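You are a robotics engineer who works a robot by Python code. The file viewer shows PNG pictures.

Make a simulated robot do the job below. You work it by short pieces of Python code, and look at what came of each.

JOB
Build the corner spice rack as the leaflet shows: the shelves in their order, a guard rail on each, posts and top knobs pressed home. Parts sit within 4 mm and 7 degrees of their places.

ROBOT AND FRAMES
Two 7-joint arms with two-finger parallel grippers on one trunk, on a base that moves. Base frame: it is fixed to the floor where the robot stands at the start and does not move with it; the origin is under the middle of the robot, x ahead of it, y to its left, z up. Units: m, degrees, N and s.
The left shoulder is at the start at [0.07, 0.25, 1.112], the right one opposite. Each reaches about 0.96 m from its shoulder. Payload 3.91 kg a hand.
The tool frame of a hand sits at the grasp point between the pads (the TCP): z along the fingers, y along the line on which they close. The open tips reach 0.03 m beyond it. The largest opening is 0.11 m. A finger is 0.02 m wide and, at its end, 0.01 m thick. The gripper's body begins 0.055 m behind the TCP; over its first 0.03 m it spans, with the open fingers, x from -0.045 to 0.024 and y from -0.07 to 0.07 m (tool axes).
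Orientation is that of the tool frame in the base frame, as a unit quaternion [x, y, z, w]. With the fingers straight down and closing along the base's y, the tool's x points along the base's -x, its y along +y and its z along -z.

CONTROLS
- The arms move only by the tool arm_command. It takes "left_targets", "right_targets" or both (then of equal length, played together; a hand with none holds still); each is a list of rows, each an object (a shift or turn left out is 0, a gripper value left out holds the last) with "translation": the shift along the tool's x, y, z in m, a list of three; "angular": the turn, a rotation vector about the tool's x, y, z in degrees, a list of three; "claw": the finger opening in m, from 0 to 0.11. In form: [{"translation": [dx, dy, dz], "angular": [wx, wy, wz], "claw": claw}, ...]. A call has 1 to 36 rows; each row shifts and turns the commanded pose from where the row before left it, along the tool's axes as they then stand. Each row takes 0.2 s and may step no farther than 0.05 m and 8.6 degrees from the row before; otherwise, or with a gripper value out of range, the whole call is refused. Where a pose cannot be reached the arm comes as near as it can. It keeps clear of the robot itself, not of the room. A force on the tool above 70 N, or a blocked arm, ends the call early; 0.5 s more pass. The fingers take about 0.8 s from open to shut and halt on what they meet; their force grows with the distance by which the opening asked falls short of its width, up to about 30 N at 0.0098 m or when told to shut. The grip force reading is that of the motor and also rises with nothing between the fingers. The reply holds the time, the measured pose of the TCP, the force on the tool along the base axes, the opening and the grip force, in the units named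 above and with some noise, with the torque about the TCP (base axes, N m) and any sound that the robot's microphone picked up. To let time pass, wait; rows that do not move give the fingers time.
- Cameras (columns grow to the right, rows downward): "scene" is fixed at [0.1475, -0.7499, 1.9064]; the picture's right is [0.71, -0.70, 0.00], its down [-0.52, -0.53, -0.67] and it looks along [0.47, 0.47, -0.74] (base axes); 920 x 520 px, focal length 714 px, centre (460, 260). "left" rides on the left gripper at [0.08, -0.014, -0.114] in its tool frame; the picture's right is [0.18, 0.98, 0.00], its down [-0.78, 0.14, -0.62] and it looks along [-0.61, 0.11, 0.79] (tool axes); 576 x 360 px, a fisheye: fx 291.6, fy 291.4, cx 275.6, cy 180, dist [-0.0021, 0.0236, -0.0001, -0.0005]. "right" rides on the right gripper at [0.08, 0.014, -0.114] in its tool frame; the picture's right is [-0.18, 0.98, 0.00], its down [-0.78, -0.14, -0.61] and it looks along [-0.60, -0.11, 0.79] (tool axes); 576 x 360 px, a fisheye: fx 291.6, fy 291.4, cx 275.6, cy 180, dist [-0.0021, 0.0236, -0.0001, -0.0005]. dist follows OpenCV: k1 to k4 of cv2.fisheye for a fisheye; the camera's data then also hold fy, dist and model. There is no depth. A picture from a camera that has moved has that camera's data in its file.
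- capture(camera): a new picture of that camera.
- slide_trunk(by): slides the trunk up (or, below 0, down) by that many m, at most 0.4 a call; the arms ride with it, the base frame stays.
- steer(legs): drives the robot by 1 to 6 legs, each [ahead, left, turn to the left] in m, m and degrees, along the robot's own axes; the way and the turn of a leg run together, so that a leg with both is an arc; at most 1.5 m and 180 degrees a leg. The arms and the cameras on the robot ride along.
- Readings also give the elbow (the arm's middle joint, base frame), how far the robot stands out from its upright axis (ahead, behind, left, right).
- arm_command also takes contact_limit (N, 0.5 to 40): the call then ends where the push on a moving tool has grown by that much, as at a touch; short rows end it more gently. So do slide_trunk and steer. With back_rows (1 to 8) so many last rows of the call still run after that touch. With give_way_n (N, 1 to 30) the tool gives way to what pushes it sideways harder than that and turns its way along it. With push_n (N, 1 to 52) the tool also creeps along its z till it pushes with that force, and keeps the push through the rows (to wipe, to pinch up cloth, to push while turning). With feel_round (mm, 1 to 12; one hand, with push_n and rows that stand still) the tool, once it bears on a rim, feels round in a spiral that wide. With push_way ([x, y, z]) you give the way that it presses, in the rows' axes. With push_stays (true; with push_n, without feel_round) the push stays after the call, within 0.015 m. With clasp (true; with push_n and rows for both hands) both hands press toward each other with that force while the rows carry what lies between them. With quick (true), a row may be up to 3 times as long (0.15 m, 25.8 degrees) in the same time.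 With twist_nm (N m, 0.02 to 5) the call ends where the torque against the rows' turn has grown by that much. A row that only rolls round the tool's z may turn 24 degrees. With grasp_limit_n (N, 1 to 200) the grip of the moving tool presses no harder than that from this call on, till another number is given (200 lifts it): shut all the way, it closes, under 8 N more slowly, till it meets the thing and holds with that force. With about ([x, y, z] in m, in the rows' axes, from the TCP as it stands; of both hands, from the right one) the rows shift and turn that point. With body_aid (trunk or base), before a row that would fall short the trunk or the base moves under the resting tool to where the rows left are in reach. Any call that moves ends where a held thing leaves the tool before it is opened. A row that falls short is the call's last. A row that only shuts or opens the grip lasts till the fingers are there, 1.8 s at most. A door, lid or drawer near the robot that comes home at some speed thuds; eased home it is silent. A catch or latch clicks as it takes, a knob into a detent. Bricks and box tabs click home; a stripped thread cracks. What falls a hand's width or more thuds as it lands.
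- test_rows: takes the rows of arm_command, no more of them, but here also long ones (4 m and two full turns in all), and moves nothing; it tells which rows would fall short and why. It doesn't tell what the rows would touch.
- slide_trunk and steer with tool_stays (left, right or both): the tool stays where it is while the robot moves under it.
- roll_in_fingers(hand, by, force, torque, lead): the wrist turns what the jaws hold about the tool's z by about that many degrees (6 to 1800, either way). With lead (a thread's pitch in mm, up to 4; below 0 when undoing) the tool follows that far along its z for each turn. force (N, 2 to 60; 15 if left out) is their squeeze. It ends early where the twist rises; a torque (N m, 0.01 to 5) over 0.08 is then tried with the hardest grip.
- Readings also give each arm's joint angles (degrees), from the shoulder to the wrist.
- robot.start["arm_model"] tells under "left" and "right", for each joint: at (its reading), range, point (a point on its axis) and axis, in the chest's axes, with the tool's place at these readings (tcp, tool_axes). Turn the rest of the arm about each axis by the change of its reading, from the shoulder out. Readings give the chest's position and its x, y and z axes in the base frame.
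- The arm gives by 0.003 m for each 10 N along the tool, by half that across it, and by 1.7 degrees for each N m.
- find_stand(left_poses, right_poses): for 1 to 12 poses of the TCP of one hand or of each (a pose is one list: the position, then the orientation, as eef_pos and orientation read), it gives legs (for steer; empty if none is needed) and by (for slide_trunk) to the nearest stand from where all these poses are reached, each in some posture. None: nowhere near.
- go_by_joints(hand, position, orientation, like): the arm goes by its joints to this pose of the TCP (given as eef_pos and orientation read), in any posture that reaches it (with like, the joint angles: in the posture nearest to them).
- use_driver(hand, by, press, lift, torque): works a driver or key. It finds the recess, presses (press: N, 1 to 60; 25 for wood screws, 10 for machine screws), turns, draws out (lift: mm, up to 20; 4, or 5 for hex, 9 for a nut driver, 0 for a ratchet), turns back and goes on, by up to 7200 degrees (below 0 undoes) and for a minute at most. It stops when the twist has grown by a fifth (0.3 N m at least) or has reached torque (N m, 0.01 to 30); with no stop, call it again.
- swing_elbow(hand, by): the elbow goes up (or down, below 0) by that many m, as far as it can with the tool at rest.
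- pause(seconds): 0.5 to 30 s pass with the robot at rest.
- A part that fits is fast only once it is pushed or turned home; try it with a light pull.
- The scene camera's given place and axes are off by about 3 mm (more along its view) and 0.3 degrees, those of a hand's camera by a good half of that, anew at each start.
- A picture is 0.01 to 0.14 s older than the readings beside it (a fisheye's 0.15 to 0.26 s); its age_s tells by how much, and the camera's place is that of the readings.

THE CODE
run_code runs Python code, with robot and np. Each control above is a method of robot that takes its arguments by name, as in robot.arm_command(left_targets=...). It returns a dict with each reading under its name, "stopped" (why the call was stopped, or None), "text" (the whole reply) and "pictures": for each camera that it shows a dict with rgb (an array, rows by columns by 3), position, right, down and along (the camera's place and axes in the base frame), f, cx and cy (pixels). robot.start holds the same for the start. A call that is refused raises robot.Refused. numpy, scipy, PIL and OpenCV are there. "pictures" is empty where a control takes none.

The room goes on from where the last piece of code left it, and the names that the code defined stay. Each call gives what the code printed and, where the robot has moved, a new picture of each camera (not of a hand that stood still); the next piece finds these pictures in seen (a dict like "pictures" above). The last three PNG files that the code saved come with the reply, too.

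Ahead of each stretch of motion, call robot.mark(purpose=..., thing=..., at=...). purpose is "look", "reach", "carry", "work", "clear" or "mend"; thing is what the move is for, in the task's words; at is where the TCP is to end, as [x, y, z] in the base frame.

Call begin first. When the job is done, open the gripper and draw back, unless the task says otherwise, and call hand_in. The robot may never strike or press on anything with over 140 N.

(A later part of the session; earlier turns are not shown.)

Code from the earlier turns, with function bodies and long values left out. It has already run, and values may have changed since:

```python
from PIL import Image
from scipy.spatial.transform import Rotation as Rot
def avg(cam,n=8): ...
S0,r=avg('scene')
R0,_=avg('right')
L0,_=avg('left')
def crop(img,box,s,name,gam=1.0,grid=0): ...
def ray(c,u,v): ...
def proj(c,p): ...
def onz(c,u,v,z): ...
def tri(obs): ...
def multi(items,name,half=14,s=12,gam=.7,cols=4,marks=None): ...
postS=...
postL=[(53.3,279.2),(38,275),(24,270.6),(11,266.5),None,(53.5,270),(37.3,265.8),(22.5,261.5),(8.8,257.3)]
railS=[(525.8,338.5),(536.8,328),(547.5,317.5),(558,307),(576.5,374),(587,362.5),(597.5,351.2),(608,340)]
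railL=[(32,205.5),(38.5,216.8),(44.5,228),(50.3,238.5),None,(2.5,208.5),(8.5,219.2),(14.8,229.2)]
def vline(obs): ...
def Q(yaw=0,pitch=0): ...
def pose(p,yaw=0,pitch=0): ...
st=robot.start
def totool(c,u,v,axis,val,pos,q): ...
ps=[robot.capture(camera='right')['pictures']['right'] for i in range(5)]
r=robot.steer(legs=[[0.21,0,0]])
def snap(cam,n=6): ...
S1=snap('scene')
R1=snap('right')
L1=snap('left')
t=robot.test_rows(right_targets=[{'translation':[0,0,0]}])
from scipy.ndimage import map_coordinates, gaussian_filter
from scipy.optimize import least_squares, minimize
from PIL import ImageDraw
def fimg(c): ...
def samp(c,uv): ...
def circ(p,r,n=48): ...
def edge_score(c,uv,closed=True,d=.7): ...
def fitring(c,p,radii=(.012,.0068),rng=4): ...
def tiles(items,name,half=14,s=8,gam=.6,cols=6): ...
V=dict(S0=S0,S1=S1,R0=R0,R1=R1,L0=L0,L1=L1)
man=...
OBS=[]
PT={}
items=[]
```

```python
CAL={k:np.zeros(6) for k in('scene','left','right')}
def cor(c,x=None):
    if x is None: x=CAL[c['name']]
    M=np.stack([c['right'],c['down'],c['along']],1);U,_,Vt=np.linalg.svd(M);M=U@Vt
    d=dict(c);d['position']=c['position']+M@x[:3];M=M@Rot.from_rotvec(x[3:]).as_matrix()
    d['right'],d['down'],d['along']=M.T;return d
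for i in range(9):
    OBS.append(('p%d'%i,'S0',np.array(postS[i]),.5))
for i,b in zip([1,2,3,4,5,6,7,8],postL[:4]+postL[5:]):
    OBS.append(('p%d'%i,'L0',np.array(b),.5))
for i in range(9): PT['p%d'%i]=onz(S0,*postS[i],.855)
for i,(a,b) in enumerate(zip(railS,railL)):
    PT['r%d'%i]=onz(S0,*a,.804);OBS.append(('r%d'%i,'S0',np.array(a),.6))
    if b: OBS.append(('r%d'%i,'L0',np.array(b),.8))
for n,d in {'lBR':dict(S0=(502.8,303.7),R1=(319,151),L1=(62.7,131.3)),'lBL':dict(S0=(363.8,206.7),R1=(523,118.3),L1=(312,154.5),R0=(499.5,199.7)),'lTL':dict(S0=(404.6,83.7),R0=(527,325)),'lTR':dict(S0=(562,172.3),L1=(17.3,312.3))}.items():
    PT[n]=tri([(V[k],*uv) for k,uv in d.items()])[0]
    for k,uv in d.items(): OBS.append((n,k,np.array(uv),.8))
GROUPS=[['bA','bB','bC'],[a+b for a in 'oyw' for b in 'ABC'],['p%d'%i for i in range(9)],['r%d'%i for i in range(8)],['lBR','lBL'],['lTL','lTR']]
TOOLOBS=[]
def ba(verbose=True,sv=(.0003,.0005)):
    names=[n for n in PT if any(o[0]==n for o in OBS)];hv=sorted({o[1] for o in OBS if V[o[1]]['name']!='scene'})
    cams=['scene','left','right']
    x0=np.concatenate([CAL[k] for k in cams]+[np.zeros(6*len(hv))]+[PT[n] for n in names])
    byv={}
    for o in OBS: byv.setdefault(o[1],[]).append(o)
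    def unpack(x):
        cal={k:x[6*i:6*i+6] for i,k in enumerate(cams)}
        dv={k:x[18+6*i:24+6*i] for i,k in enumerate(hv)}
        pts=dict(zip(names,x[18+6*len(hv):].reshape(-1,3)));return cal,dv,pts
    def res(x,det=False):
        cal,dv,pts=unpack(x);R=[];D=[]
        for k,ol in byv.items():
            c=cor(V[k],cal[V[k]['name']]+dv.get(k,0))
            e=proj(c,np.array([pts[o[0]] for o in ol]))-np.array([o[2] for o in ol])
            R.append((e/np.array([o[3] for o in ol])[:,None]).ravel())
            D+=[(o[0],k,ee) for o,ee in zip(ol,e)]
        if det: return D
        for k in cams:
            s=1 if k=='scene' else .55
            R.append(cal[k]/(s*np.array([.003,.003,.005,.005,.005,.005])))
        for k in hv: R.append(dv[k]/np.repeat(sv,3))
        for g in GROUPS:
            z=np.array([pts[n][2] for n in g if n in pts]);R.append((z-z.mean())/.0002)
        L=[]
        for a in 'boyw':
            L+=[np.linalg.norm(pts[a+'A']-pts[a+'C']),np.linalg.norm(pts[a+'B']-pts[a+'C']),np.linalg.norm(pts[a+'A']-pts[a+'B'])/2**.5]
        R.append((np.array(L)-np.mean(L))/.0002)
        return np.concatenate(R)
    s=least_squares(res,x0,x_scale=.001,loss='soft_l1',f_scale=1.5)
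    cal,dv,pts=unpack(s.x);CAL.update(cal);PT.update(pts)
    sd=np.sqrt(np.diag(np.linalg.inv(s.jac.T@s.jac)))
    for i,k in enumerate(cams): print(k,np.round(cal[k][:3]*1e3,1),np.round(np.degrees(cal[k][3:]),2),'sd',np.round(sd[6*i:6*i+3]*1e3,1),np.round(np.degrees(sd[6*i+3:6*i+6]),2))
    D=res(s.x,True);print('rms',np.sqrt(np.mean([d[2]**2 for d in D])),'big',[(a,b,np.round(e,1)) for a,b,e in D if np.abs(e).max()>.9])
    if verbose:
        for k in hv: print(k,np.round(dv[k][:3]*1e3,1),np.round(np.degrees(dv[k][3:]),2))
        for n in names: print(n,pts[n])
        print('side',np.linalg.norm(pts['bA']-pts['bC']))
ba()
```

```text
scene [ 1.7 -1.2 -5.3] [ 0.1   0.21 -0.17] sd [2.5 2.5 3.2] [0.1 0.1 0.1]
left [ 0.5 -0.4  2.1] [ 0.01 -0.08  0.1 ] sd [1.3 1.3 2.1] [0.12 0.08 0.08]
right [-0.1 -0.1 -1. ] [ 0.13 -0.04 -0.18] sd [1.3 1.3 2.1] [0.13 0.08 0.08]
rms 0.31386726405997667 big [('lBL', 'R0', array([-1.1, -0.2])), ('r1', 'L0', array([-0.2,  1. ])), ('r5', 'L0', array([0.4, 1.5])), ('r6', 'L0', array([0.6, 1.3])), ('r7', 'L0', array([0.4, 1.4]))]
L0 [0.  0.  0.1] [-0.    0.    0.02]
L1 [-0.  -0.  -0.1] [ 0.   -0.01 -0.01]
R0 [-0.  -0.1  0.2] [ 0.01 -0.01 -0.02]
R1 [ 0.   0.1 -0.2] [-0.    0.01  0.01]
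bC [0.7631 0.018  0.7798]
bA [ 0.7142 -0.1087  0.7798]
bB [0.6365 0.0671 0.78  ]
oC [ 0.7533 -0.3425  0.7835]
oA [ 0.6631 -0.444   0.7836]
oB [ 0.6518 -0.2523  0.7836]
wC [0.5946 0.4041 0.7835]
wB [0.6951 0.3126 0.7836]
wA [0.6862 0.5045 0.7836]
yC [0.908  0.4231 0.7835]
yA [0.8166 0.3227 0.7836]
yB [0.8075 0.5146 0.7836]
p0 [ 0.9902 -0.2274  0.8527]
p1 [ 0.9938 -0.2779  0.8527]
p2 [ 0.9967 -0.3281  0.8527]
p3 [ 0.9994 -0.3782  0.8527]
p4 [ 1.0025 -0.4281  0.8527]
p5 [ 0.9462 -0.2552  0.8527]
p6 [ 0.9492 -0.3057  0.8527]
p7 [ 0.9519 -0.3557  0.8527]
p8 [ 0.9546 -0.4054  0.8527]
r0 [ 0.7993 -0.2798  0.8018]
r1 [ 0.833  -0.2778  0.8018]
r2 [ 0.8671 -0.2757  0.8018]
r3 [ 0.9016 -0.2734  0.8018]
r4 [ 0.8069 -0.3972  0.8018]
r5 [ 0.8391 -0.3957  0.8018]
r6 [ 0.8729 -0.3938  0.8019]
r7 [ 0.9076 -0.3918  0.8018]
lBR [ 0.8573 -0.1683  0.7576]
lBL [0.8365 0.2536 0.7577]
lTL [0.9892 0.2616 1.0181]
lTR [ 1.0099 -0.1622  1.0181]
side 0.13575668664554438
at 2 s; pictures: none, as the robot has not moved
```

```python
def mount(h):
    ph=np.radians(10.31)*(1 if h=='right' else -1);al=np.radians(37.88)
    a=np.array([-np.sin(al)*np.cos(ph),-np.sin(al)*np.sin(ph),np.cos(al)]);rr=np.array([-np.sin(ph),np.cos(ph),0])
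    return np.array([.081*np.cos(ph),.081*np.sin(ph),-.1137]),np.stack([rr,np.cross(a,rr),a],1)
def tcp(c):
    t,M=mount(c['name']);R=Rot.from_matrix(np.stack([c['right'],c['down'],c['along']],1)@M.T)
    return c['position']-R.apply(t),R
def now(h):
    c=dict(robot.capture(camera=h)['pictures'][h]);c['name']=h;return tcp(c)
def ypr(R):
    e=(R*Rot.from_quat([0,1,0,0]).inv()).as_euler('ZYX',degrees=True);return np.round([e[0],-e[1],e[2]],2)
for c in (R0,R1,L0,L1): p,R=tcp(c);print(p,R.as_quat(),ypr(R))
def path(p0,R0_,wps,v=.042,w=7.5,rad=.04,n=None):
    # wps: list of (pos,Rot[,speed factor]); rounded corners, eased ends
    from scipy.spatial.transform import Slerp
    from scipy.ndimage import uniform_filter1d
    P=[np.array(p0)]+[np.array(a[0],float) for a in wps];Rs=[R0_]+[a[1] for a in wps];f=[a[2] if len(a)>2 else 1 for a in wps]
    T=np.cumsum([0]+[max(np.linalg.norm(P[i+1]-P[i])/v,np.degrees((Rs[i].inv()*Rs[i+1]).magnitude())/w,1e-3)/f[i] for i in range(len(wps))])
    q=np.array([r.as_quat() for r in Rs]);sl=Slerp(T,Rot.from_quat(q))
    W=1.6;N=n or int(np.ceil(T[-1]+W));out=[]
    for k in range(1,N+1):
        t=np.clip(k/N*(T[-1]+W)-np.linspace(0,W,33),0,T[-1])
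        out.append((np.array([np.interp(t,T,np.array(P)[:,j]).mean() for j in range(3)]),sl(t).mean()))
    return out
def rows(p,R,pts,claw=None):
    out=[]
    for i,(q,S) in enumerate(pts):
        d=dict(translation=[float(x) for x in R.inv().apply(q-p)],angular=[float(x) for x in (R.inv()*S).as_rotvec(degrees=True)]);p,R=q,S;out.append(d)
    if claw is not None:
        if not isinstance(claw,dict): claw={0:claw}
        for k,g in claw.items(): out[min(k,len(out)-1)]['claw']=g
    return out
LOG=[]
def show(r,hs):
    print('stopped:',r['stopped'],'| clock',r.get('clock'))
    for l in r['text'].split('\n'):
        if not l.startswith(('left_','right_','clock','trunk travel','robot x','stands out','chest')): print('  >',l)
    for h in hs:
        p,R=now(h);LOG.append((h,p,R,r[h+'_eef_pos'],r[h+'_orientation']))
        print(h,p,ypr(R),'F',r[h+'_ft_force'],'T',r[h+'_ft_torque'],'gap',r[h+'_finger_gap'],'grip',r[h+'_gripper_force'],'\n   J',r[h+'_joint angles'],'elbow',r[h+'_elbow'],'chest z',r['chest position'][2])
def plan(spec,**k):
    cur={h:now(h) for h in spec};pts={h:path(*cur[h],spec[h][0],**k) for h in spec}
    N=max(len(x) for x in pts.values());A={}
    for h in spec:
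        A[h+'_targets']=rows(*cur[h],path(*cur[h],spec[h][0],**{**k,'n':N}),spec[h][1])
    return A
def go2(spec,test=False,kw={},**k):
    A=plan(spec,**k);t=robot.test_rows(**A)['text']
    if test or t!='every row is in reach':
        print('TEST',[len(a) for a in A.values()],t);return None
    r=robot.arm_command(**A,**kw);show(r,spec)
    for h in spec: print('   err mm',np.round((now(h)[0]-spec[h][0][-1][0])*1e3,1))
    return r
def go(h,wps,claw=None,**k): return go2({h:(wps,claw)},**k)
Z=np.array([0,0,1.])
RP=Q(0,10)
g=np.array([*PT['p5'][:2],.834])
spec={'right':([(g+[-.02,0,.075],RP)],.036),'left':([([.71,.28,.98],Q(-90,35))],None)}
go2(spec,test=True)
AM=robot.start['arm_model']
def fk(h,J,chest,hd=0.44):
    m=AM[h];R=Rot.identity();t=np.zeros(3);pts=[]
    for a,p,ax,j in zip(m['at'],m['point'],m['axis'],J):
        p=np.array(p);pts.append(R.apply(p)+t);r=Rot.from_rotvec(np.array(ax)*(j-a),degrees=True)
        t=t+R.apply(p-r.apply(p));R=R*r
    C=Rot.from_euler('z',hd,degrees=True)
    return C.apply(R.apply(m['tcp'])+t)+chest,C*R*Rot.from_matrix(np.array(m['tool_axes']).T),C.apply(pts)+chest
def ik(h,p,R,J0,chest,ez=None):
    def f(J):
        q,S,pts=fk(h,J,chest);return np.r_[(q-p)*1e3,(S.inv()*R).as_rotvec(degrees=True)*3,(J-J0)*.01,0 if ez is None else (pts[3][2]-ez)*20]
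    s=least_squares(f,J0);return np.round(s.x),np.round(fk(h,s.x,chest)[2][3],2),round(np.linalg.norm(s.fun[:6]),1)
JR=np.array(r['right_joint angles']);JL=np.array(r['left_joint angles']);ch=np.array([.2215,0,1.1115])
for n,p,R in [('p5',g,RP),('p4',[1.0025,-.428,.834],RP),('p0',[.99,-.227,.834],RP),('A',[.714,-.109,.86],RP),('B',[.6365,.067,.86],RP),('C',[.763,.018,.86],RP),('B3',[.6365,.067,1.1],RP),('rail',[.785,-.34,.815],Q(-87)),('railR',[.645,-.03,.82],Q(-69))]:
    print(n,ik('right',np.array(p),R,JR,ch))
```

```text
[ 0.453  -0.2126  1.0538] [ 0.0002  1.     -0.0003  0.0002] [-0.03  0.02 -0.03]
[ 0.6729 -0.2095  1.0535] [-0.0039  1.     -0.0002 -0.0009] [ 0.44 -0.11 -0.03]
[0.4728 0.165  1.0167] [ 0.      1.     -0.0004 -0.0004] [-0.   -0.04 -0.04]
[0.6897 0.1686 1.0161] [-0.0026  1.      0.0007 -0.0007] [ 0.3  -0.08  0.08]
TEST [15, 15] every row is in reach
p5 (array([  73.,   37.,  -75.,   76., -111.,   83., -141.]), array([ 0.61, -0.47,  1.02]), np.float64(0.0))
p4 (array([  75.,   39.,  -73.,   52., -105.,   79., -168.]), array([ 0.6 , -0.49,  1.04]), np.float64(0.0))
p0 (array([  75.,   29.,  -77.,   64., -110.,   82., -145.]), array([ 0.64, -0.42,  1.03]), np.float64(0.0))
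A (array([  68.,   36.,  -75.,  120., -115.,   98., -101.]), array([ 0.6 , -0.47,  0.99]), np.float64(0.0))
B (array([  70.,    9.,  -82.,  115., -117.,  104.,  -80.]), array([ 0.66, -0.29,  0.98]), np.float64(0.0))
C (array([  73.,   17.,  -80.,  101., -115.,   97.,  -99.]), array([ 0.66, -0.34,  1.  ]), np.float64(0.0))
B3 (array([ 95.,   6., -67., 109., -87., 113., -77.]), array([ 0.69, -0.27,  1.16]), np.float64(0.0))
rail (array([  59.,   57.,  -65.,  102., -106.,   92.,  -51.]), array([ 0.5 , -0.57,  1.  ]), np.float64(0.0))
railR (array([  56.,   23.,  -71.,  118., -116.,  107.,  -24.]), array([ 0.61, -0.38,  0.91]), np.float64(0.0))
at 2 s; pictures: scene
```

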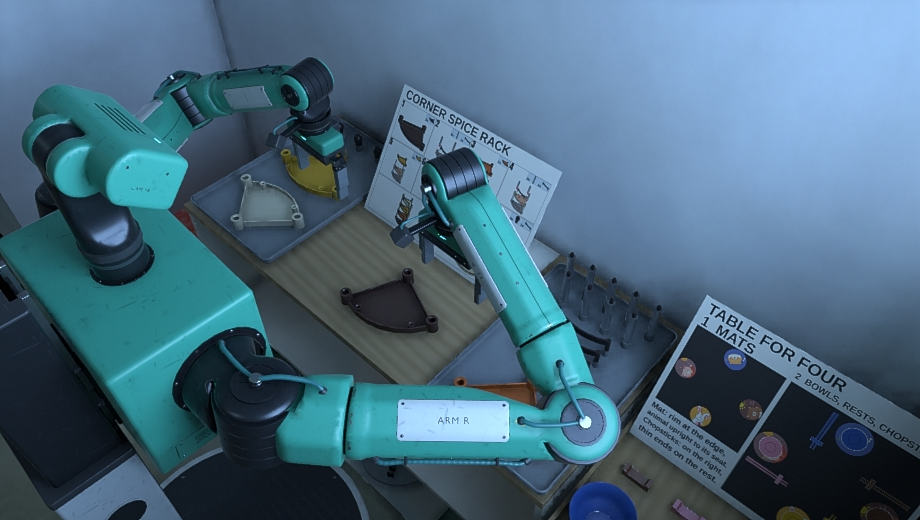

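```python
def mark(pu,th,at): robot.mark(purpose=pu,thing=th,at=[float(x) for x in at])
mark('reach','post',g)
r=go2(spec)
V['R2']=snap('right');V['L2']=snap('left')
crop(V['R2']['rgb'],(0,0,576,360),2.5,'a.png',.7)
crop(V['L2']['rgb'],(0,0,576,360),2.5,'b.png',.7)
```

```text
stopped: None | clock 6.3
  > left joints allow a turn about the tool's z of: [130.0, -220.0]
  > right joints allow a turn about the tool's z of: [320.0, -30.0]
right [ 0.9232 -0.2552  0.9095] [0.13 9.98 0.05] F [-0.7, -0.2, -0.9] T [0.03, 0.01, -0.02] gap 0.0362 grip 0.1 
   J [83.1, 41.0, -81.3, 84.3, -102.4, 86.0, -137.0] elbow [0.6042, -0.4932, 1.0773] chest z 1.1135
left [0.7066 0.2808 0.9838] [-89.83  34.95   0.02] F [-0.6, 0.2, 0.0] T [0.02, 0.0, 0.03] gap 0.11 grip 0.2 
   J [60.8, 68.4, -50.7, 116.4, 110.5, -80.3, -45.3] elbow [0.4293, 0.6175, 1.0467] chest z 1.1135
   err mm [-3.   0.   0.5]
   err mm [-3.4  0.8  3.8]
at 6 s; pictures: scene, right, left, a.png, b.png
```

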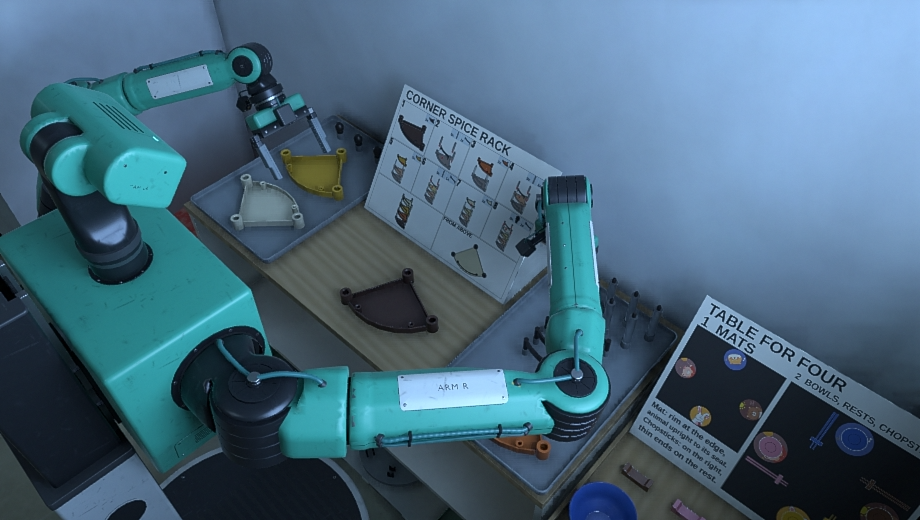

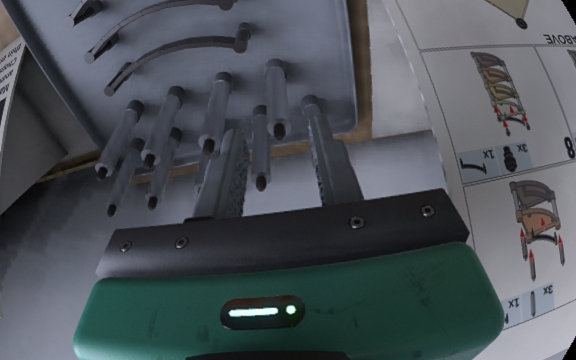

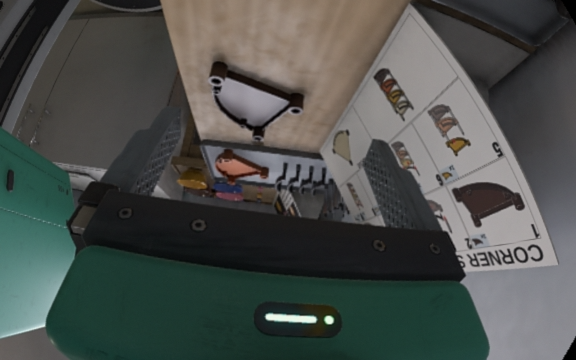

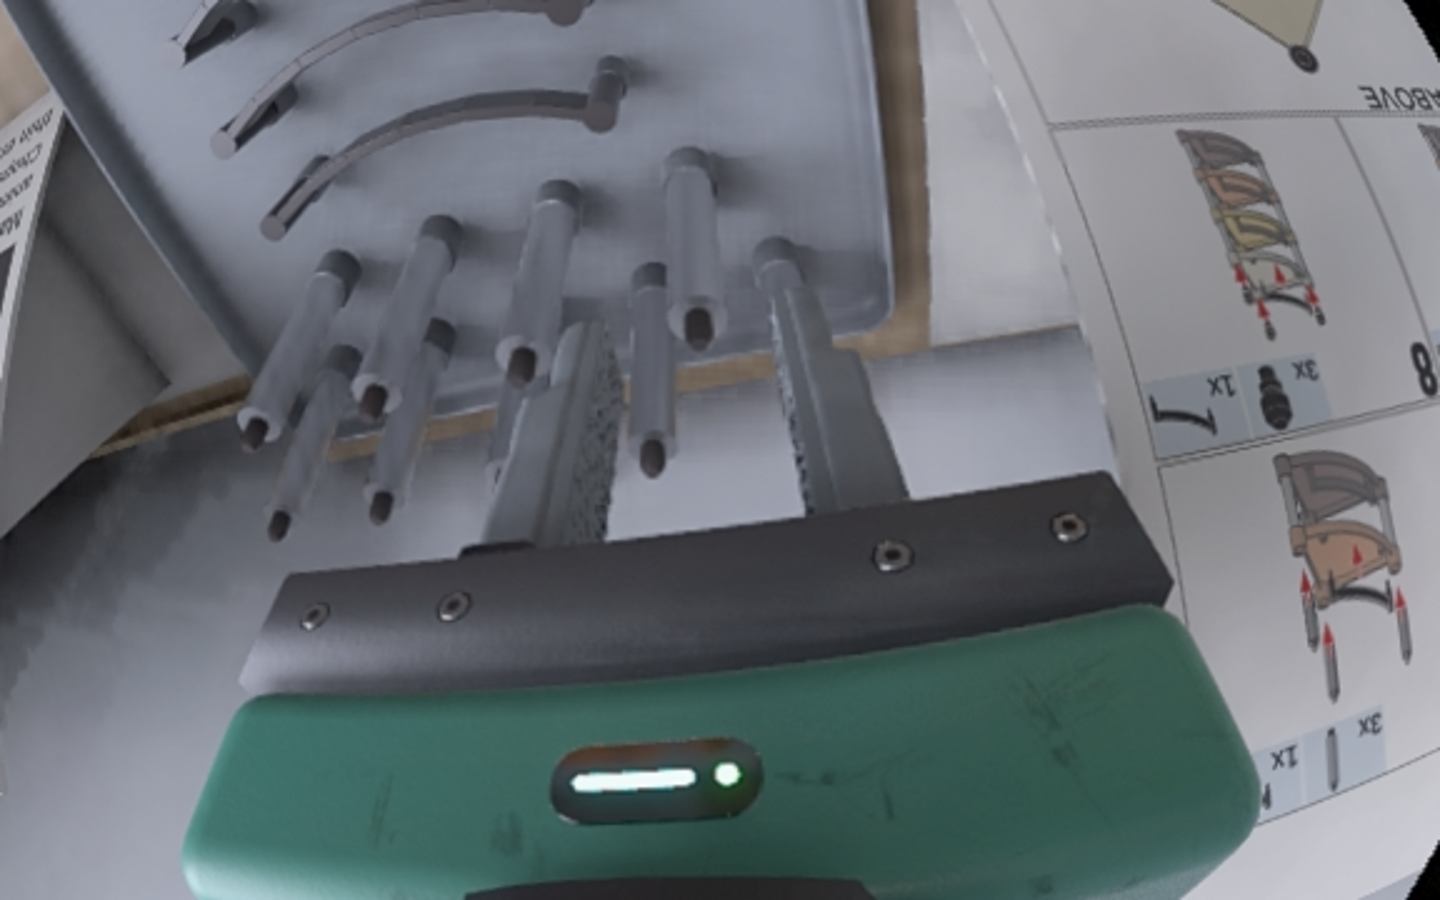

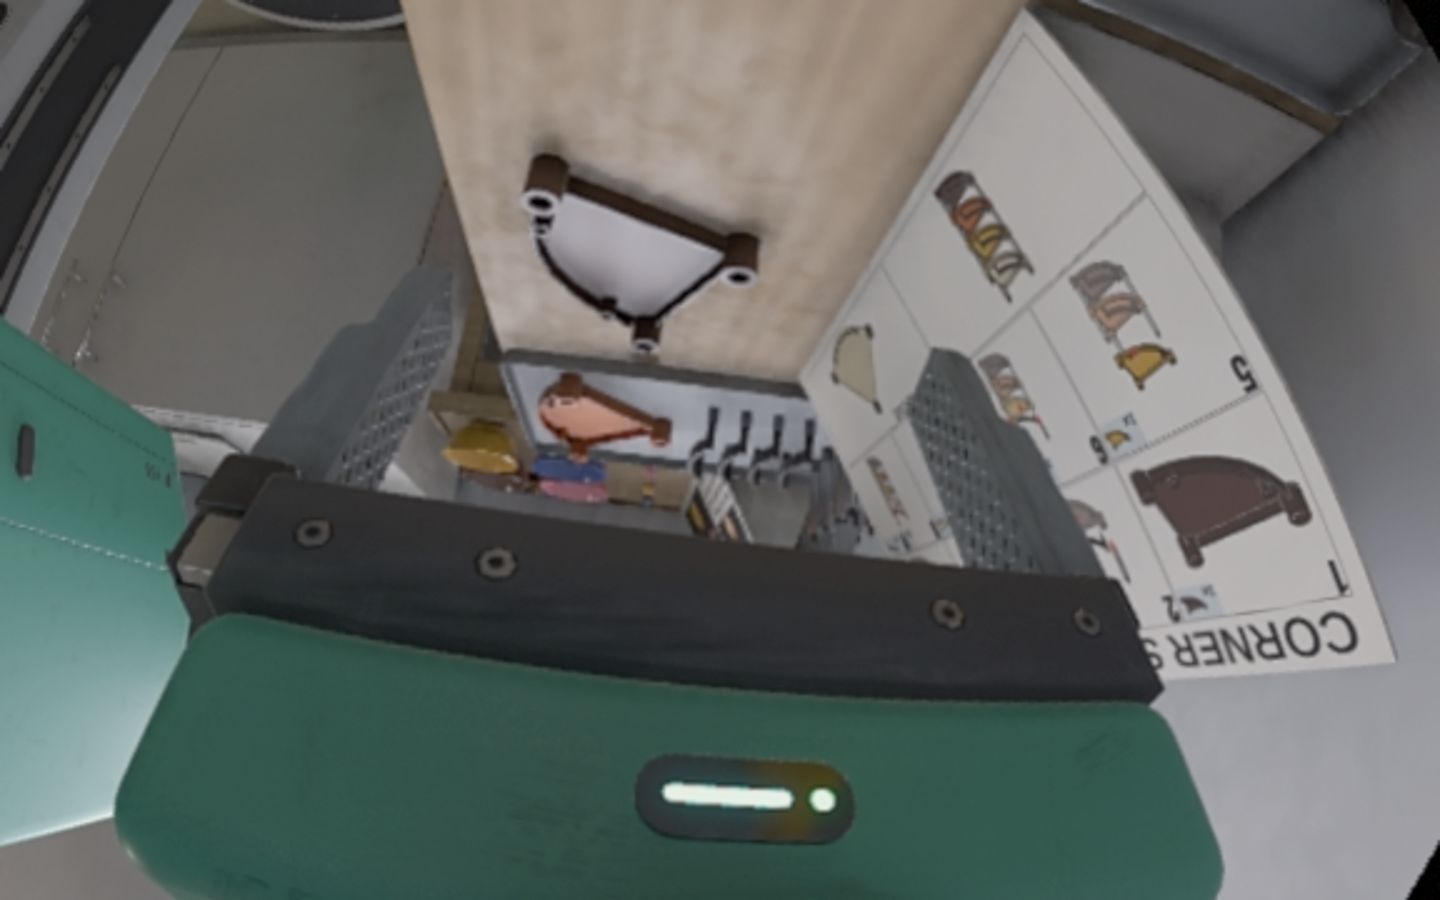

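```python
print(r['robot x, y, heading'],r['chest position'],r['right_eef_pos'],r['left_eef_pos'])
def over(c,curves,box,s,name,gam=.6,grid=0,pix=False):
    crop(c['rgb'],box,s,name,gam,grid);im=Image.open(name).convert('RGB');d=ImageDraw.Draw(im);cc=cor(c)
    cols=[(0,255,0),(255,0,255),(0,255,255),(255,255,0),(255,80,0)]
    for i,cu in enumerate(curves):
        for q in np.atleast_2d(cu if pix else proj(cc,cu)):
            X=(q[0]+.5-box[0])*s;Y=(q[1]+.5-box[1])*s;d.rectangle([X-.5,Y-.5,X+.5,Y+.5],fill=cols[i%5])
    im.save(name)
cur=[np.vstack([circ([*PT['p%d'%i][:2],z],rr,24) for i in range(9)]) for z,rr in[(.847,.008),(.858,.003),(.767,.009),(.7535,.009)]]
over(V['R2'],cur,(190,45,330,200),8,'a.png',.7,10)
over(V['R2'],cur,(80,80,210,225),8,'b.png',.7,10)
crop(V['R2']['rgb'],(60,0,270,105),7,'c.png',.7,10)
```

```text
[0.2148, 0.0024, 0.4] [0.2217, 0.0017, 1.1135] [0.9241, -0.2555, 0.91] [0.708, 0.2794, 0.9836]
at 6 s; pictures: a.png, b.png, c.png
```

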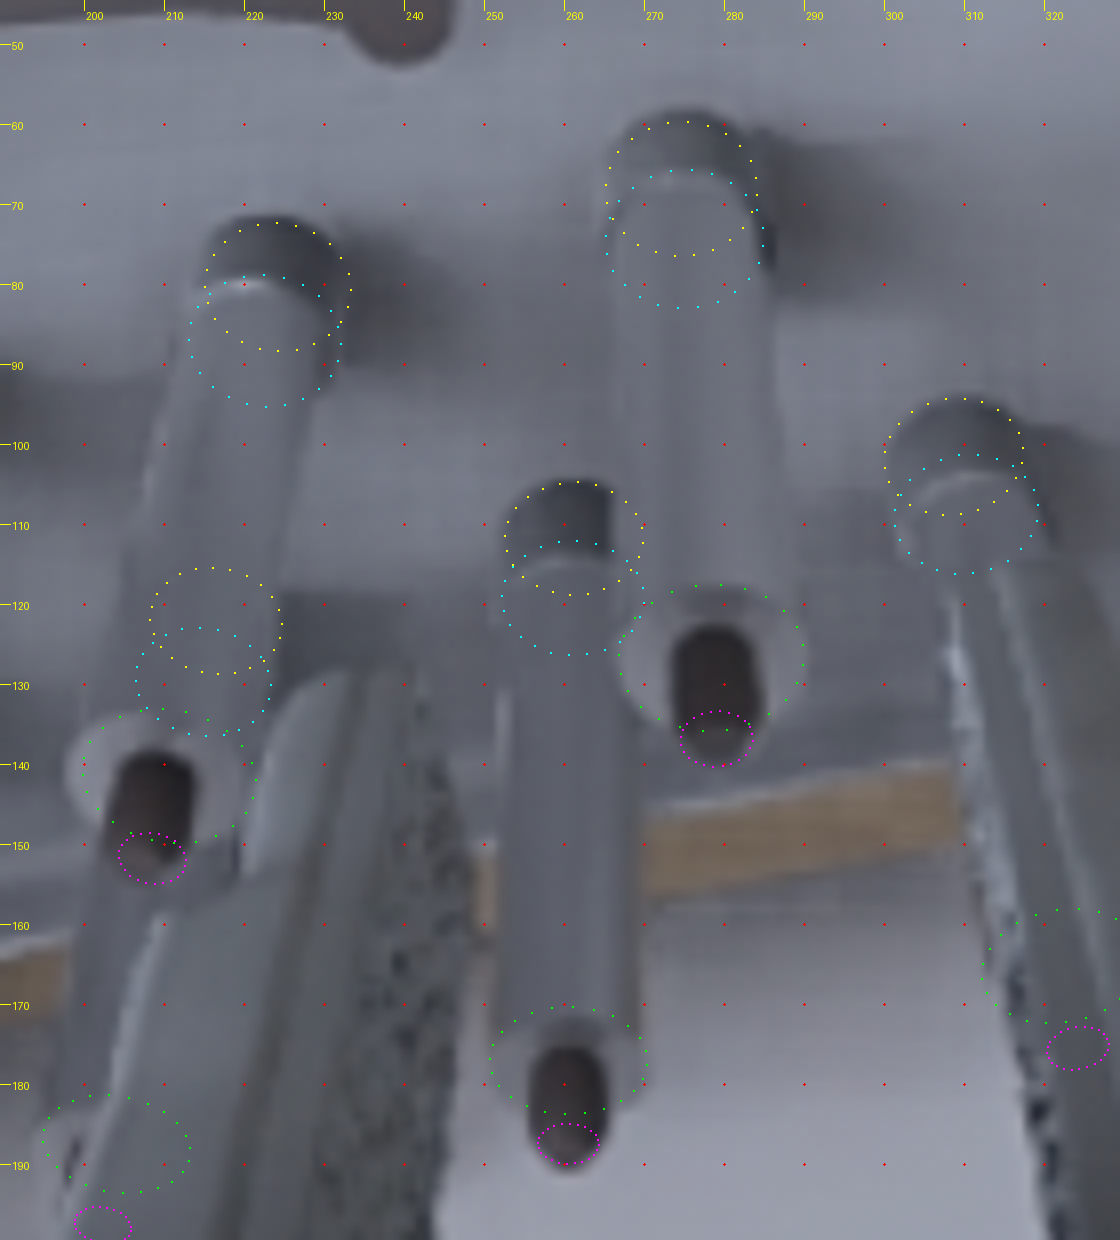

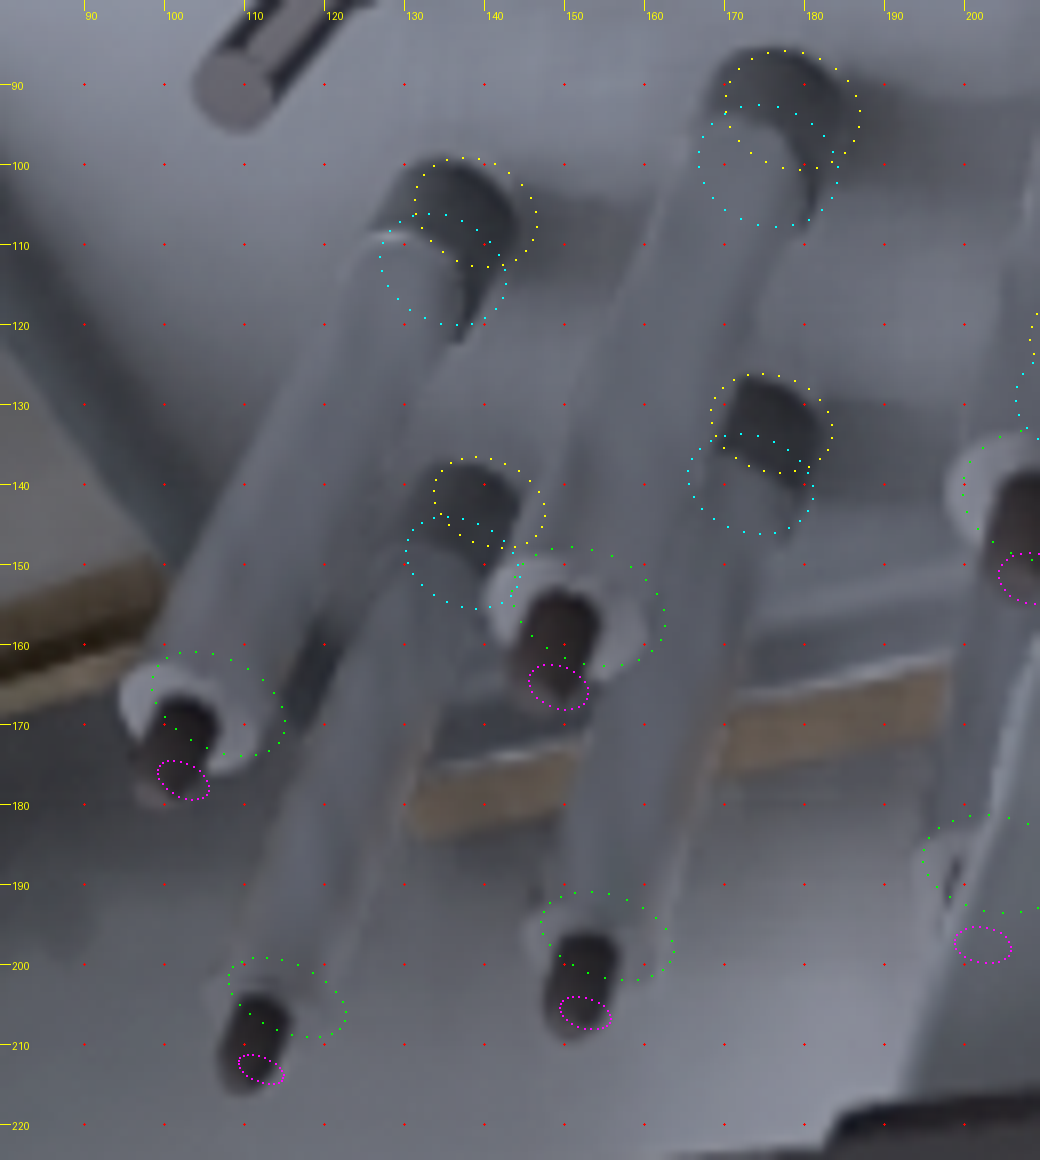

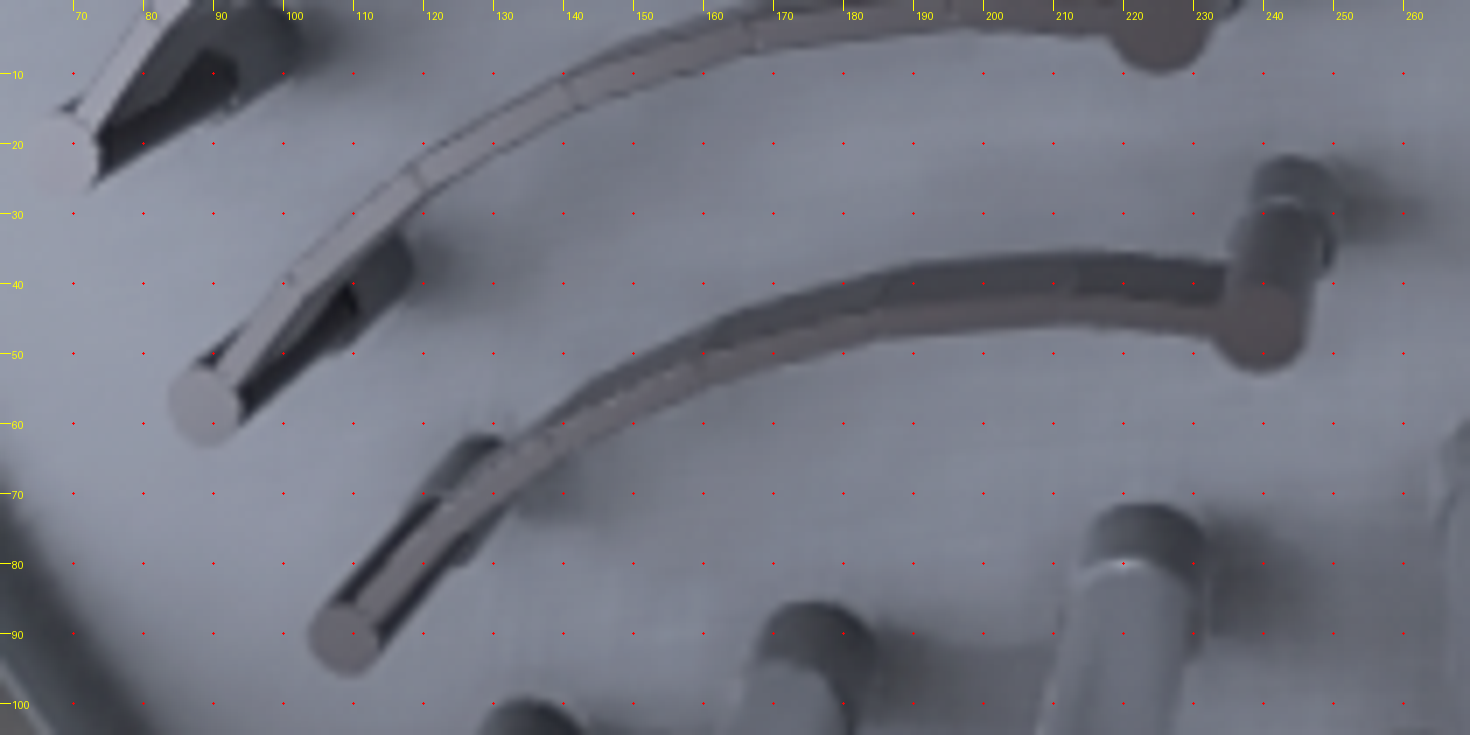

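```python
for n,uv in dict(p5=(279,131.4),p6=(208.2,146.4),p1=(260.5,183),p7=(148.5,160.6),p8=(101.5,173.3),p3=(152,202.6),p4=(111.2,210),r3=(239.4,46.5),r7=(108.7,90.7),r6=(88.9,57.3),r2=(225,3.3),r5=(69,21)).items():
    OBS.append((n,'R2',np.array(uv),.4))
OBS=[o for o in OBS if not(o[0][0]=='r' and o[1]=='L0')]
items=[]
for n in('bA','bB','bC'):
    c,U=fitring(cor(V['L2']),PT[n],rng=3);OBS.append((n,'L2',c,.3));items.append((V['L2'],c,U,n));print(n,c-proj(cor(V['L2']),PT[n]))
OBS+=[('lBL','L2',np.array([409.5,2.8]),.8),('lTL','L2',np.array([558,264]),.8)]
tiles(items,'a.png',s=14)
ba(sv=(.0007,.0005))
```

```text
bA [-2.182   0.9251]
bB [-4.3343  3.0183]
bC [-3.4957  3.6158]
scene [-1.2 -1.4 -2.6] [ 0.15  0.17 -0.27] sd [2.3 2.5 2.9] [0.11 0.09 0.09]
left [ 1.4 -2.6 -1.4] [-0.17 -0.08  0.05] sd [0.9 1.6 1.3] [0.12 0.08 0.08]
right [ 0.7 -1.  -3.4] [ 0.12  0.06 -0.21] sd [1.2 1.4 1.4] [0.12 0.07 0.08]
rms 0.23581491993830392 big [('lBL', 'R0', array([-1.1,  0.4])), ('bA', 'L2', array([-0.3,  0.9])), ('bC', 'L2', array([ 0.1, -1. ])), ('lBL', 'L2', array([-0.8, -1.1]))]
L0 [-0.2  0.2  0.5] [-0.   -0.01  0.03]
L1 [ 0.1 -0.1 -1.2] [ 0.   -0.   -0.02]
L2 [ 0.4 -0.5  0.3] [-0.    0.   -0.01]
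R0 [-0.1  0.   0.3] [-0.   -0.01 -0.01]
R1 [-0.  -0.2 -1.5] [0.   0.   0.01]
R2 [0.3 0.  0.4] [0. 0. 0.]
bC [0.7589 0.019  0.7841]
bA [ 0.7106 -0.1072  0.7839]
bB [0.6328 0.0676 0.7841]
oC [ 0.7498 -0.3398  0.7876]
oA [ 0.6602 -0.441   0.7876]
oB [ 0.6486 -0.2502  0.7876]
wC [0.591  0.403  0.7876]
wB [0.6911 0.312  0.7876]
wA [0.6819 0.503  0.7877]
yC [0.903  0.4228 0.7876]
yA [0.8121 0.3227 0.7876]
yB [0.8029 0.5137 0.7876]
p0 [ 0.9848 -0.2252  0.8576]
p1 [ 0.9883 -0.2753  0.8576]
p2 [ 0.9914 -0.3254  0.8576]
p3 [ 0.9943 -0.3753  0.8576]
p4 [ 0.9973 -0.4252  0.8576]
p5 [ 0.9409 -0.2529  0.8576]
p6 [ 0.9437 -0.303   0.8576]
p7 [ 0.9466 -0.353   0.8576]
p8 [ 0.9498 -0.4027  0.8576]
r0 [ 0.7949 -0.2779  0.8085]
r1 [ 0.8283 -0.2762  0.8085]
r2 [ 0.8621 -0.2741  0.8085]
r3 [ 0.896  -0.272   0.8085]
r4 [ 0.8019 -0.395   0.8085]
r5 [ 0.835  -0.3924  0.8085]
r6 [ 0.869  -0.3907  0.8085]
r7 [ 0.9029 -0.3888  0.8085]
lBR [ 0.8525 -0.1664  0.7632]
lBL [0.8323 0.2529 0.7632]
lTL [0.9824 0.2606 1.0226]
lTR [ 1.004  -0.1604  1.0226]
side 0.1350750223681842
at 6 s; pictures: a.png
```

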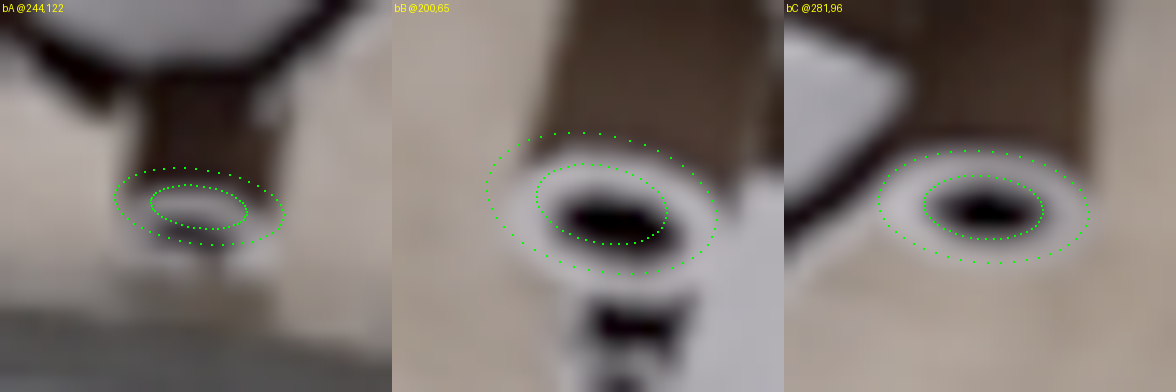

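```python
OBS=[o for o in OBS if not(o[0][0]=='b' and o[1]=='L2')]
items=[]
for n,uv in(('bA',(257.7,138.1)),('bB',(215.6,80.6)),('bC',(294.8,110.4))):
    cc=cor(V['L2']);c,U=fitring(cc,onz(cc,*uv,.785),radii=(.012,.0058),rng=0);OBS.append((n,'L2',c,.3));items.append((V['L2'],c,U,n))
tiles(items,'a.png',s=14)
import inspect
LOOSE={'R1':3,'L1':3}
def ba(verbose=True,sv=(.0005,.0005),only=''):
    names=[n for n in PT if any(o[0]==n for o in OBS)];hv=sorted({o[1] for o in OBS if V[o[1]]['name']!='scene'})
    cams=['scene','left','right']
    x0=np.concatenate([CAL[k] for k in cams]+[np.zeros(6*len(hv))]+[PT[n] for n in names])
    byv={}
    for o in OBS: byv.setdefault(o[1],[]).append(o)
    def unpack(x):
        cal={k:x[6*i:6*i+6] for i,k in enumerate(cams)}
        dv={k:x[18+6*i:24+6*i] for i,k in enumerate(hv)}
        pts=dict(zip(names,x[18+6*len(hv):].reshape(-1,3)));return cal,dv,pts
    def res(x,det=False):
        cal,dv,pts=unpack(x);R=[];D=[]
        for k,ol in byv.items():
            c=cor(V[k],cal[V[k]['name']]+dv.get(k,0))
            e=proj(c,np.array([pts[o[0]] for o in ol]))-np.array([o[2] for o in ol])
            R.append((e/np.array([o[3] for o in ol])[:,None]).ravel())
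            if det: D+=[(o[0],k,ee) for o,ee in zip(ol,e)]
        if det: return D
        for k in cams:
            s=1 if k=='scene' else .55
            R.append(cal[k]/(s*np.array([.003,.003,.005,.005,.005,.005])))
        for k in hv: R.append(dv[k]/np.repeat(sv,3)/LOOSE.get(k,1))
        for g in GROUPS:
            z=np.array([pts[n][2] for n in g if n in pts]);R.append((z-z.mean())/.0002)
        for f in TOOLOBS: R.append(np.atleast_1d(f(cal,pts)))
        L=[]
        for a in 'boyw':
            L+=[np.linalg.norm(pts[a+'A']-pts[a+'C']),np.linalg.norm(pts[a+'B']-pts[a+'C']),np.linalg.norm(pts[a+'A']-pts[a+'B'])/2**.5]
        R.append((np.array(L)-np.mean(L))/.0002)
        return np.concatenate(R)
    s=least_squares(res,x0,x_scale=.001,loss='soft_l1',f_scale=1.5)
    cal,dv,pts=unpack(s.x);CAL.update(cal);PT.update(pts)
    sd=np.sqrt(np.diag(np.linalg.inv(s.jac.T@s.jac)))
    for i,k in enumerate(cams): print(k,np.round(cal[k][:3]*1e3,1),np.round(np.degrees(cal[k][3:]),2),'sd',np.round(sd[6*i:6*i+3]*1e3,1),np.round(np.degrees(sd[6*i+3:6*i+6]),2))
    D=res(s.x,True);print('rms',np.sqrt(np.mean([d[2]**2 for d in D])),'big',[(a,b,np.round(e,1)) for a,b,e in D if np.abs(e).max()>.9])
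    if verbose:
        for k in hv: print(k,'world',np.round(np.stack([V[k][a] for a in('right','down','along')],1)@dv[k][:3]*1e3,1),np.round(np.degrees(dv[k][3:]),2))
        for n in names:
            if not only or n[0] in only: print(n,pts[n])
        print('side',np.linalg.norm(pts['bA']-pts['bC']))
ba()
```

```text
scene [-1.2 -1.7 -2.5] [ 0.14  0.17 -0.25] sd [2.3 2.6 2.8] [0.11 0.09 0.09]
left [ 0.3 -1.5 -2.2] [-0.09 -0.12  0.09] sd [0.8 1.4 1.2] [0.1  0.08 0.08]
right [ 0.  -0.8 -4.2] [ 0.05  0.04 -0.22] sd [1.1 1.3 1.3] [0.11 0.08 0.08]
rms 0.18037540165765395 big [('lBL', 'L1', array([0.2, 0.9])), ('lBL', 'R0', array([-1. ,  0.1]))]
L0 world [ 0.2 -0.1  0.1] [-0.01 -0.01  0.01]
L1 world [-1.8 -0.   1.3] [ 0.   -0.01 -0.09]
L2 world [ 0.1  0.  -0.3] [ 0.  0. -0.]
R0 world [ 0.1 -0.1  0. ] [-0.   -0.   -0.01]
R1 world [-1.9  0.1  1.6] [0.01 0.01 0.04]
R2 world [ 0.   0.1 -0.1] [0. 0. 0.]
bC [0.7579 0.0177 0.7861]
bA [ 0.7095 -0.1082  0.7862]
bB [0.6321 0.0662 0.7863]
oC [ 0.7486 -0.3405  0.7897]
oA [ 0.6591 -0.4414  0.7897]
oB [ 0.6477 -0.2509  0.7897]
wC [0.5902 0.401  0.7897]
wB [0.6902 0.3102 0.7897]
wA [0.681  0.5008 0.7897]
yC [0.9017 0.4207 0.7897]
yA [0.811  0.3207 0.7897]
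yB [0.8017 0.5113 0.7897]
p0 [ 0.9836 -0.226   0.8591]
p1 [ 0.9869 -0.276   0.8591]
p2 [ 0.99   -0.3261  0.8591]
p3 [ 0.9929 -0.3759  0.8591]
p4 [ 0.996  -0.4256  0.8591]
p5 [ 0.9396 -0.2537  0.8591]
p6 [ 0.9425 -0.3037  0.8591]
p7 [ 0.9453 -0.3535  0.8591]
p8 [ 0.9486 -0.4032  0.8591]
r0 [ 0.794  -0.2785  0.8101]
r1 [ 0.8273 -0.2768  0.8101]
r2 [ 0.8612 -0.2748  0.8101]
r3 [ 0.8949 -0.2728  0.8101]
r4 [ 0.8009 -0.3954  0.8101]
r5 [ 0.8342 -0.3927  0.81  ]
r6 [ 0.868  -0.3911  0.8101]
r7 [ 0.9019 -0.3892  0.8101]
lBR [ 0.8519 -0.1674  0.7642]
lBL [0.8318 0.2522 0.7642]
lTL [0.9819 0.26   1.0241]
lTR [ 1.0029 -0.1612  1.024 ]
side 0.13487633428841708
at 6 s; pictures: a.png
```

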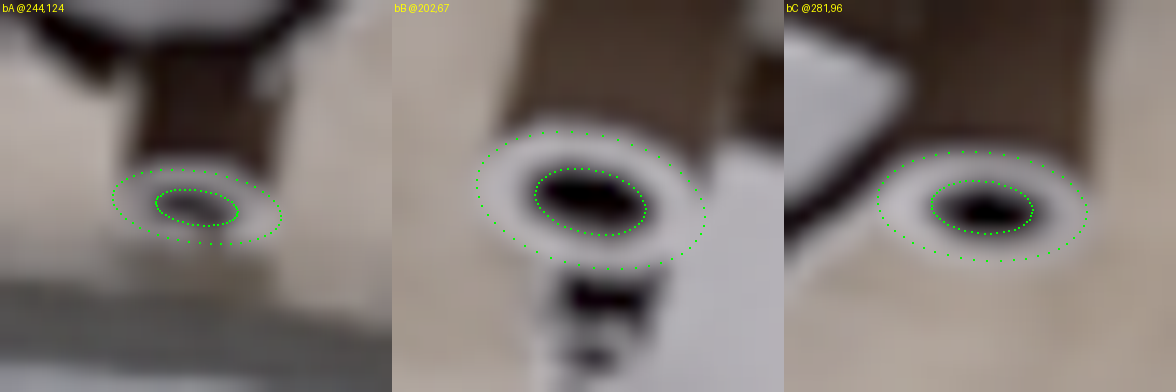

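```python
g=np.array([*PT['p5'][:2],.840])
mark('reach','post',g)
r=go('right',[(g+[-.002,0,.045],RP,.6),(g,RP,.5)])
V['R3']=snap('right')
cur=[np.vstack([circ([*PT['p%d'%i][:2],z],rr,24) for i in range(9)]) for z,rr in[(.8535,.008),(.865,.003),(.775,.009),(.760,.009)]]
over(V['R3'],cur,(60,30,420,260),4,'a.png',.6,20)
```

```text
stopped: None | clock 7.7
  > right joints allow a turn about the tool's z of: [320.0, -30.0]
right [ 0.9405 -0.2531  0.8402] [-0.22 10.    0.02] F [0.5, 0.0, 0.2] T [-0.02, 0.02, -0.01] gap 0.0362 grip 0.0 
   J [78.1, 38.5, -83.2, 78.9, -105.6, 80.0, -138.4] elbow [0.6116, -0.4794, 1.0476] chest z 1.1135
   err mm [0.9 0.6 0.2]
at 8 s; pictures: scene, right, a.png
```

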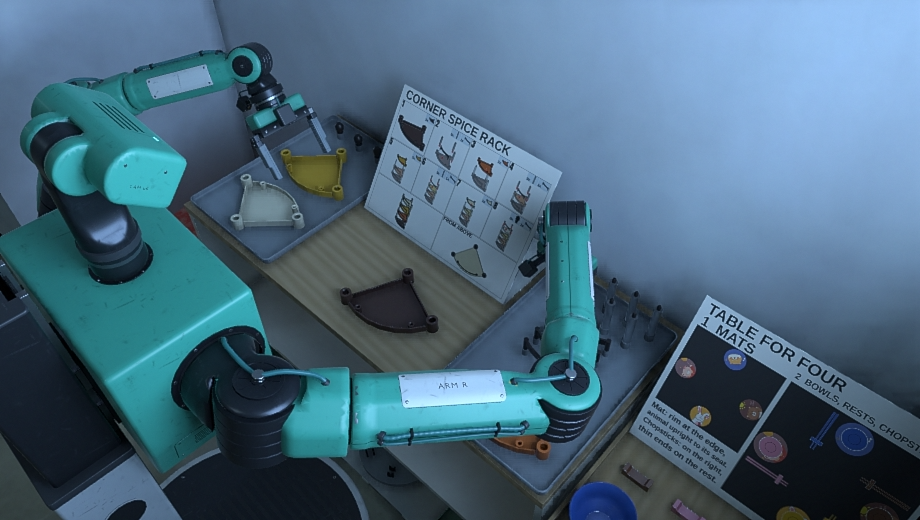

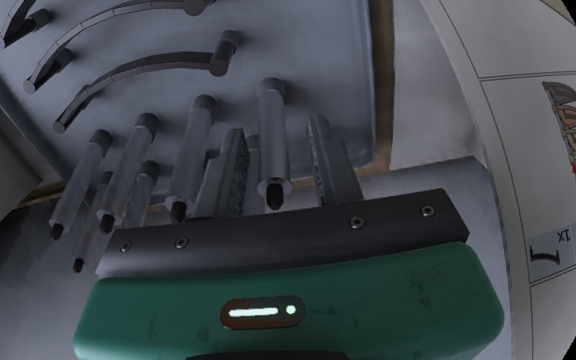

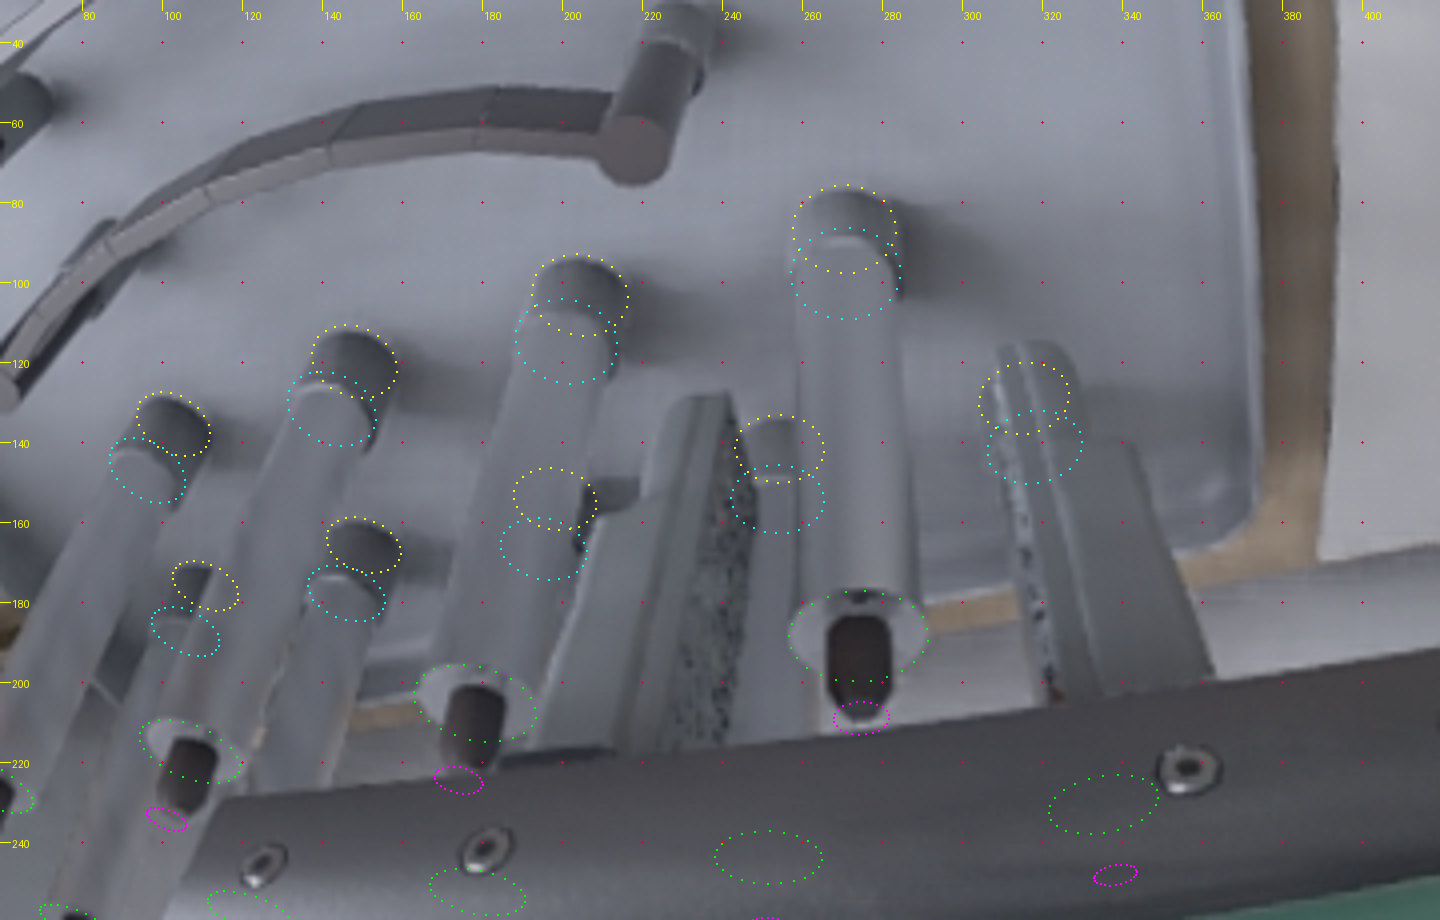

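```python
def grip(h,g,**k):
    r=robot.arm_command(**{h+'_targets':[{'claw':g}]},**k);show(r,[h]);return r
r=grip('right',0.0)
V['R4']=snap('right')
over(V['R4'],cur,(200,50,360,230),6,'a.png',.6,10)
crop(V['R3']['rgb'],(0,0,260,260),5,'b.png',.6,10)
```

```text
stopped: None | clock 8.2
  > right joints allow a turn about the tool's z of: [320.0, -30.0]
right [ 0.9407 -0.2538  0.8401] [-0.22  9.95 -0.09] F [-0.4, -1.6, 0.1] T [-0.06, -0.03, 0.0] gap 0.0149 grip 29.8 
   J [78.2, 38.4, -83.2, 78.8, -105.6, 80.1, -138.5] elbow [0.6139, -0.4812, 1.0481] chest z 1.1135
at 8 s; pictures: scene, right, a.png, b.png
```

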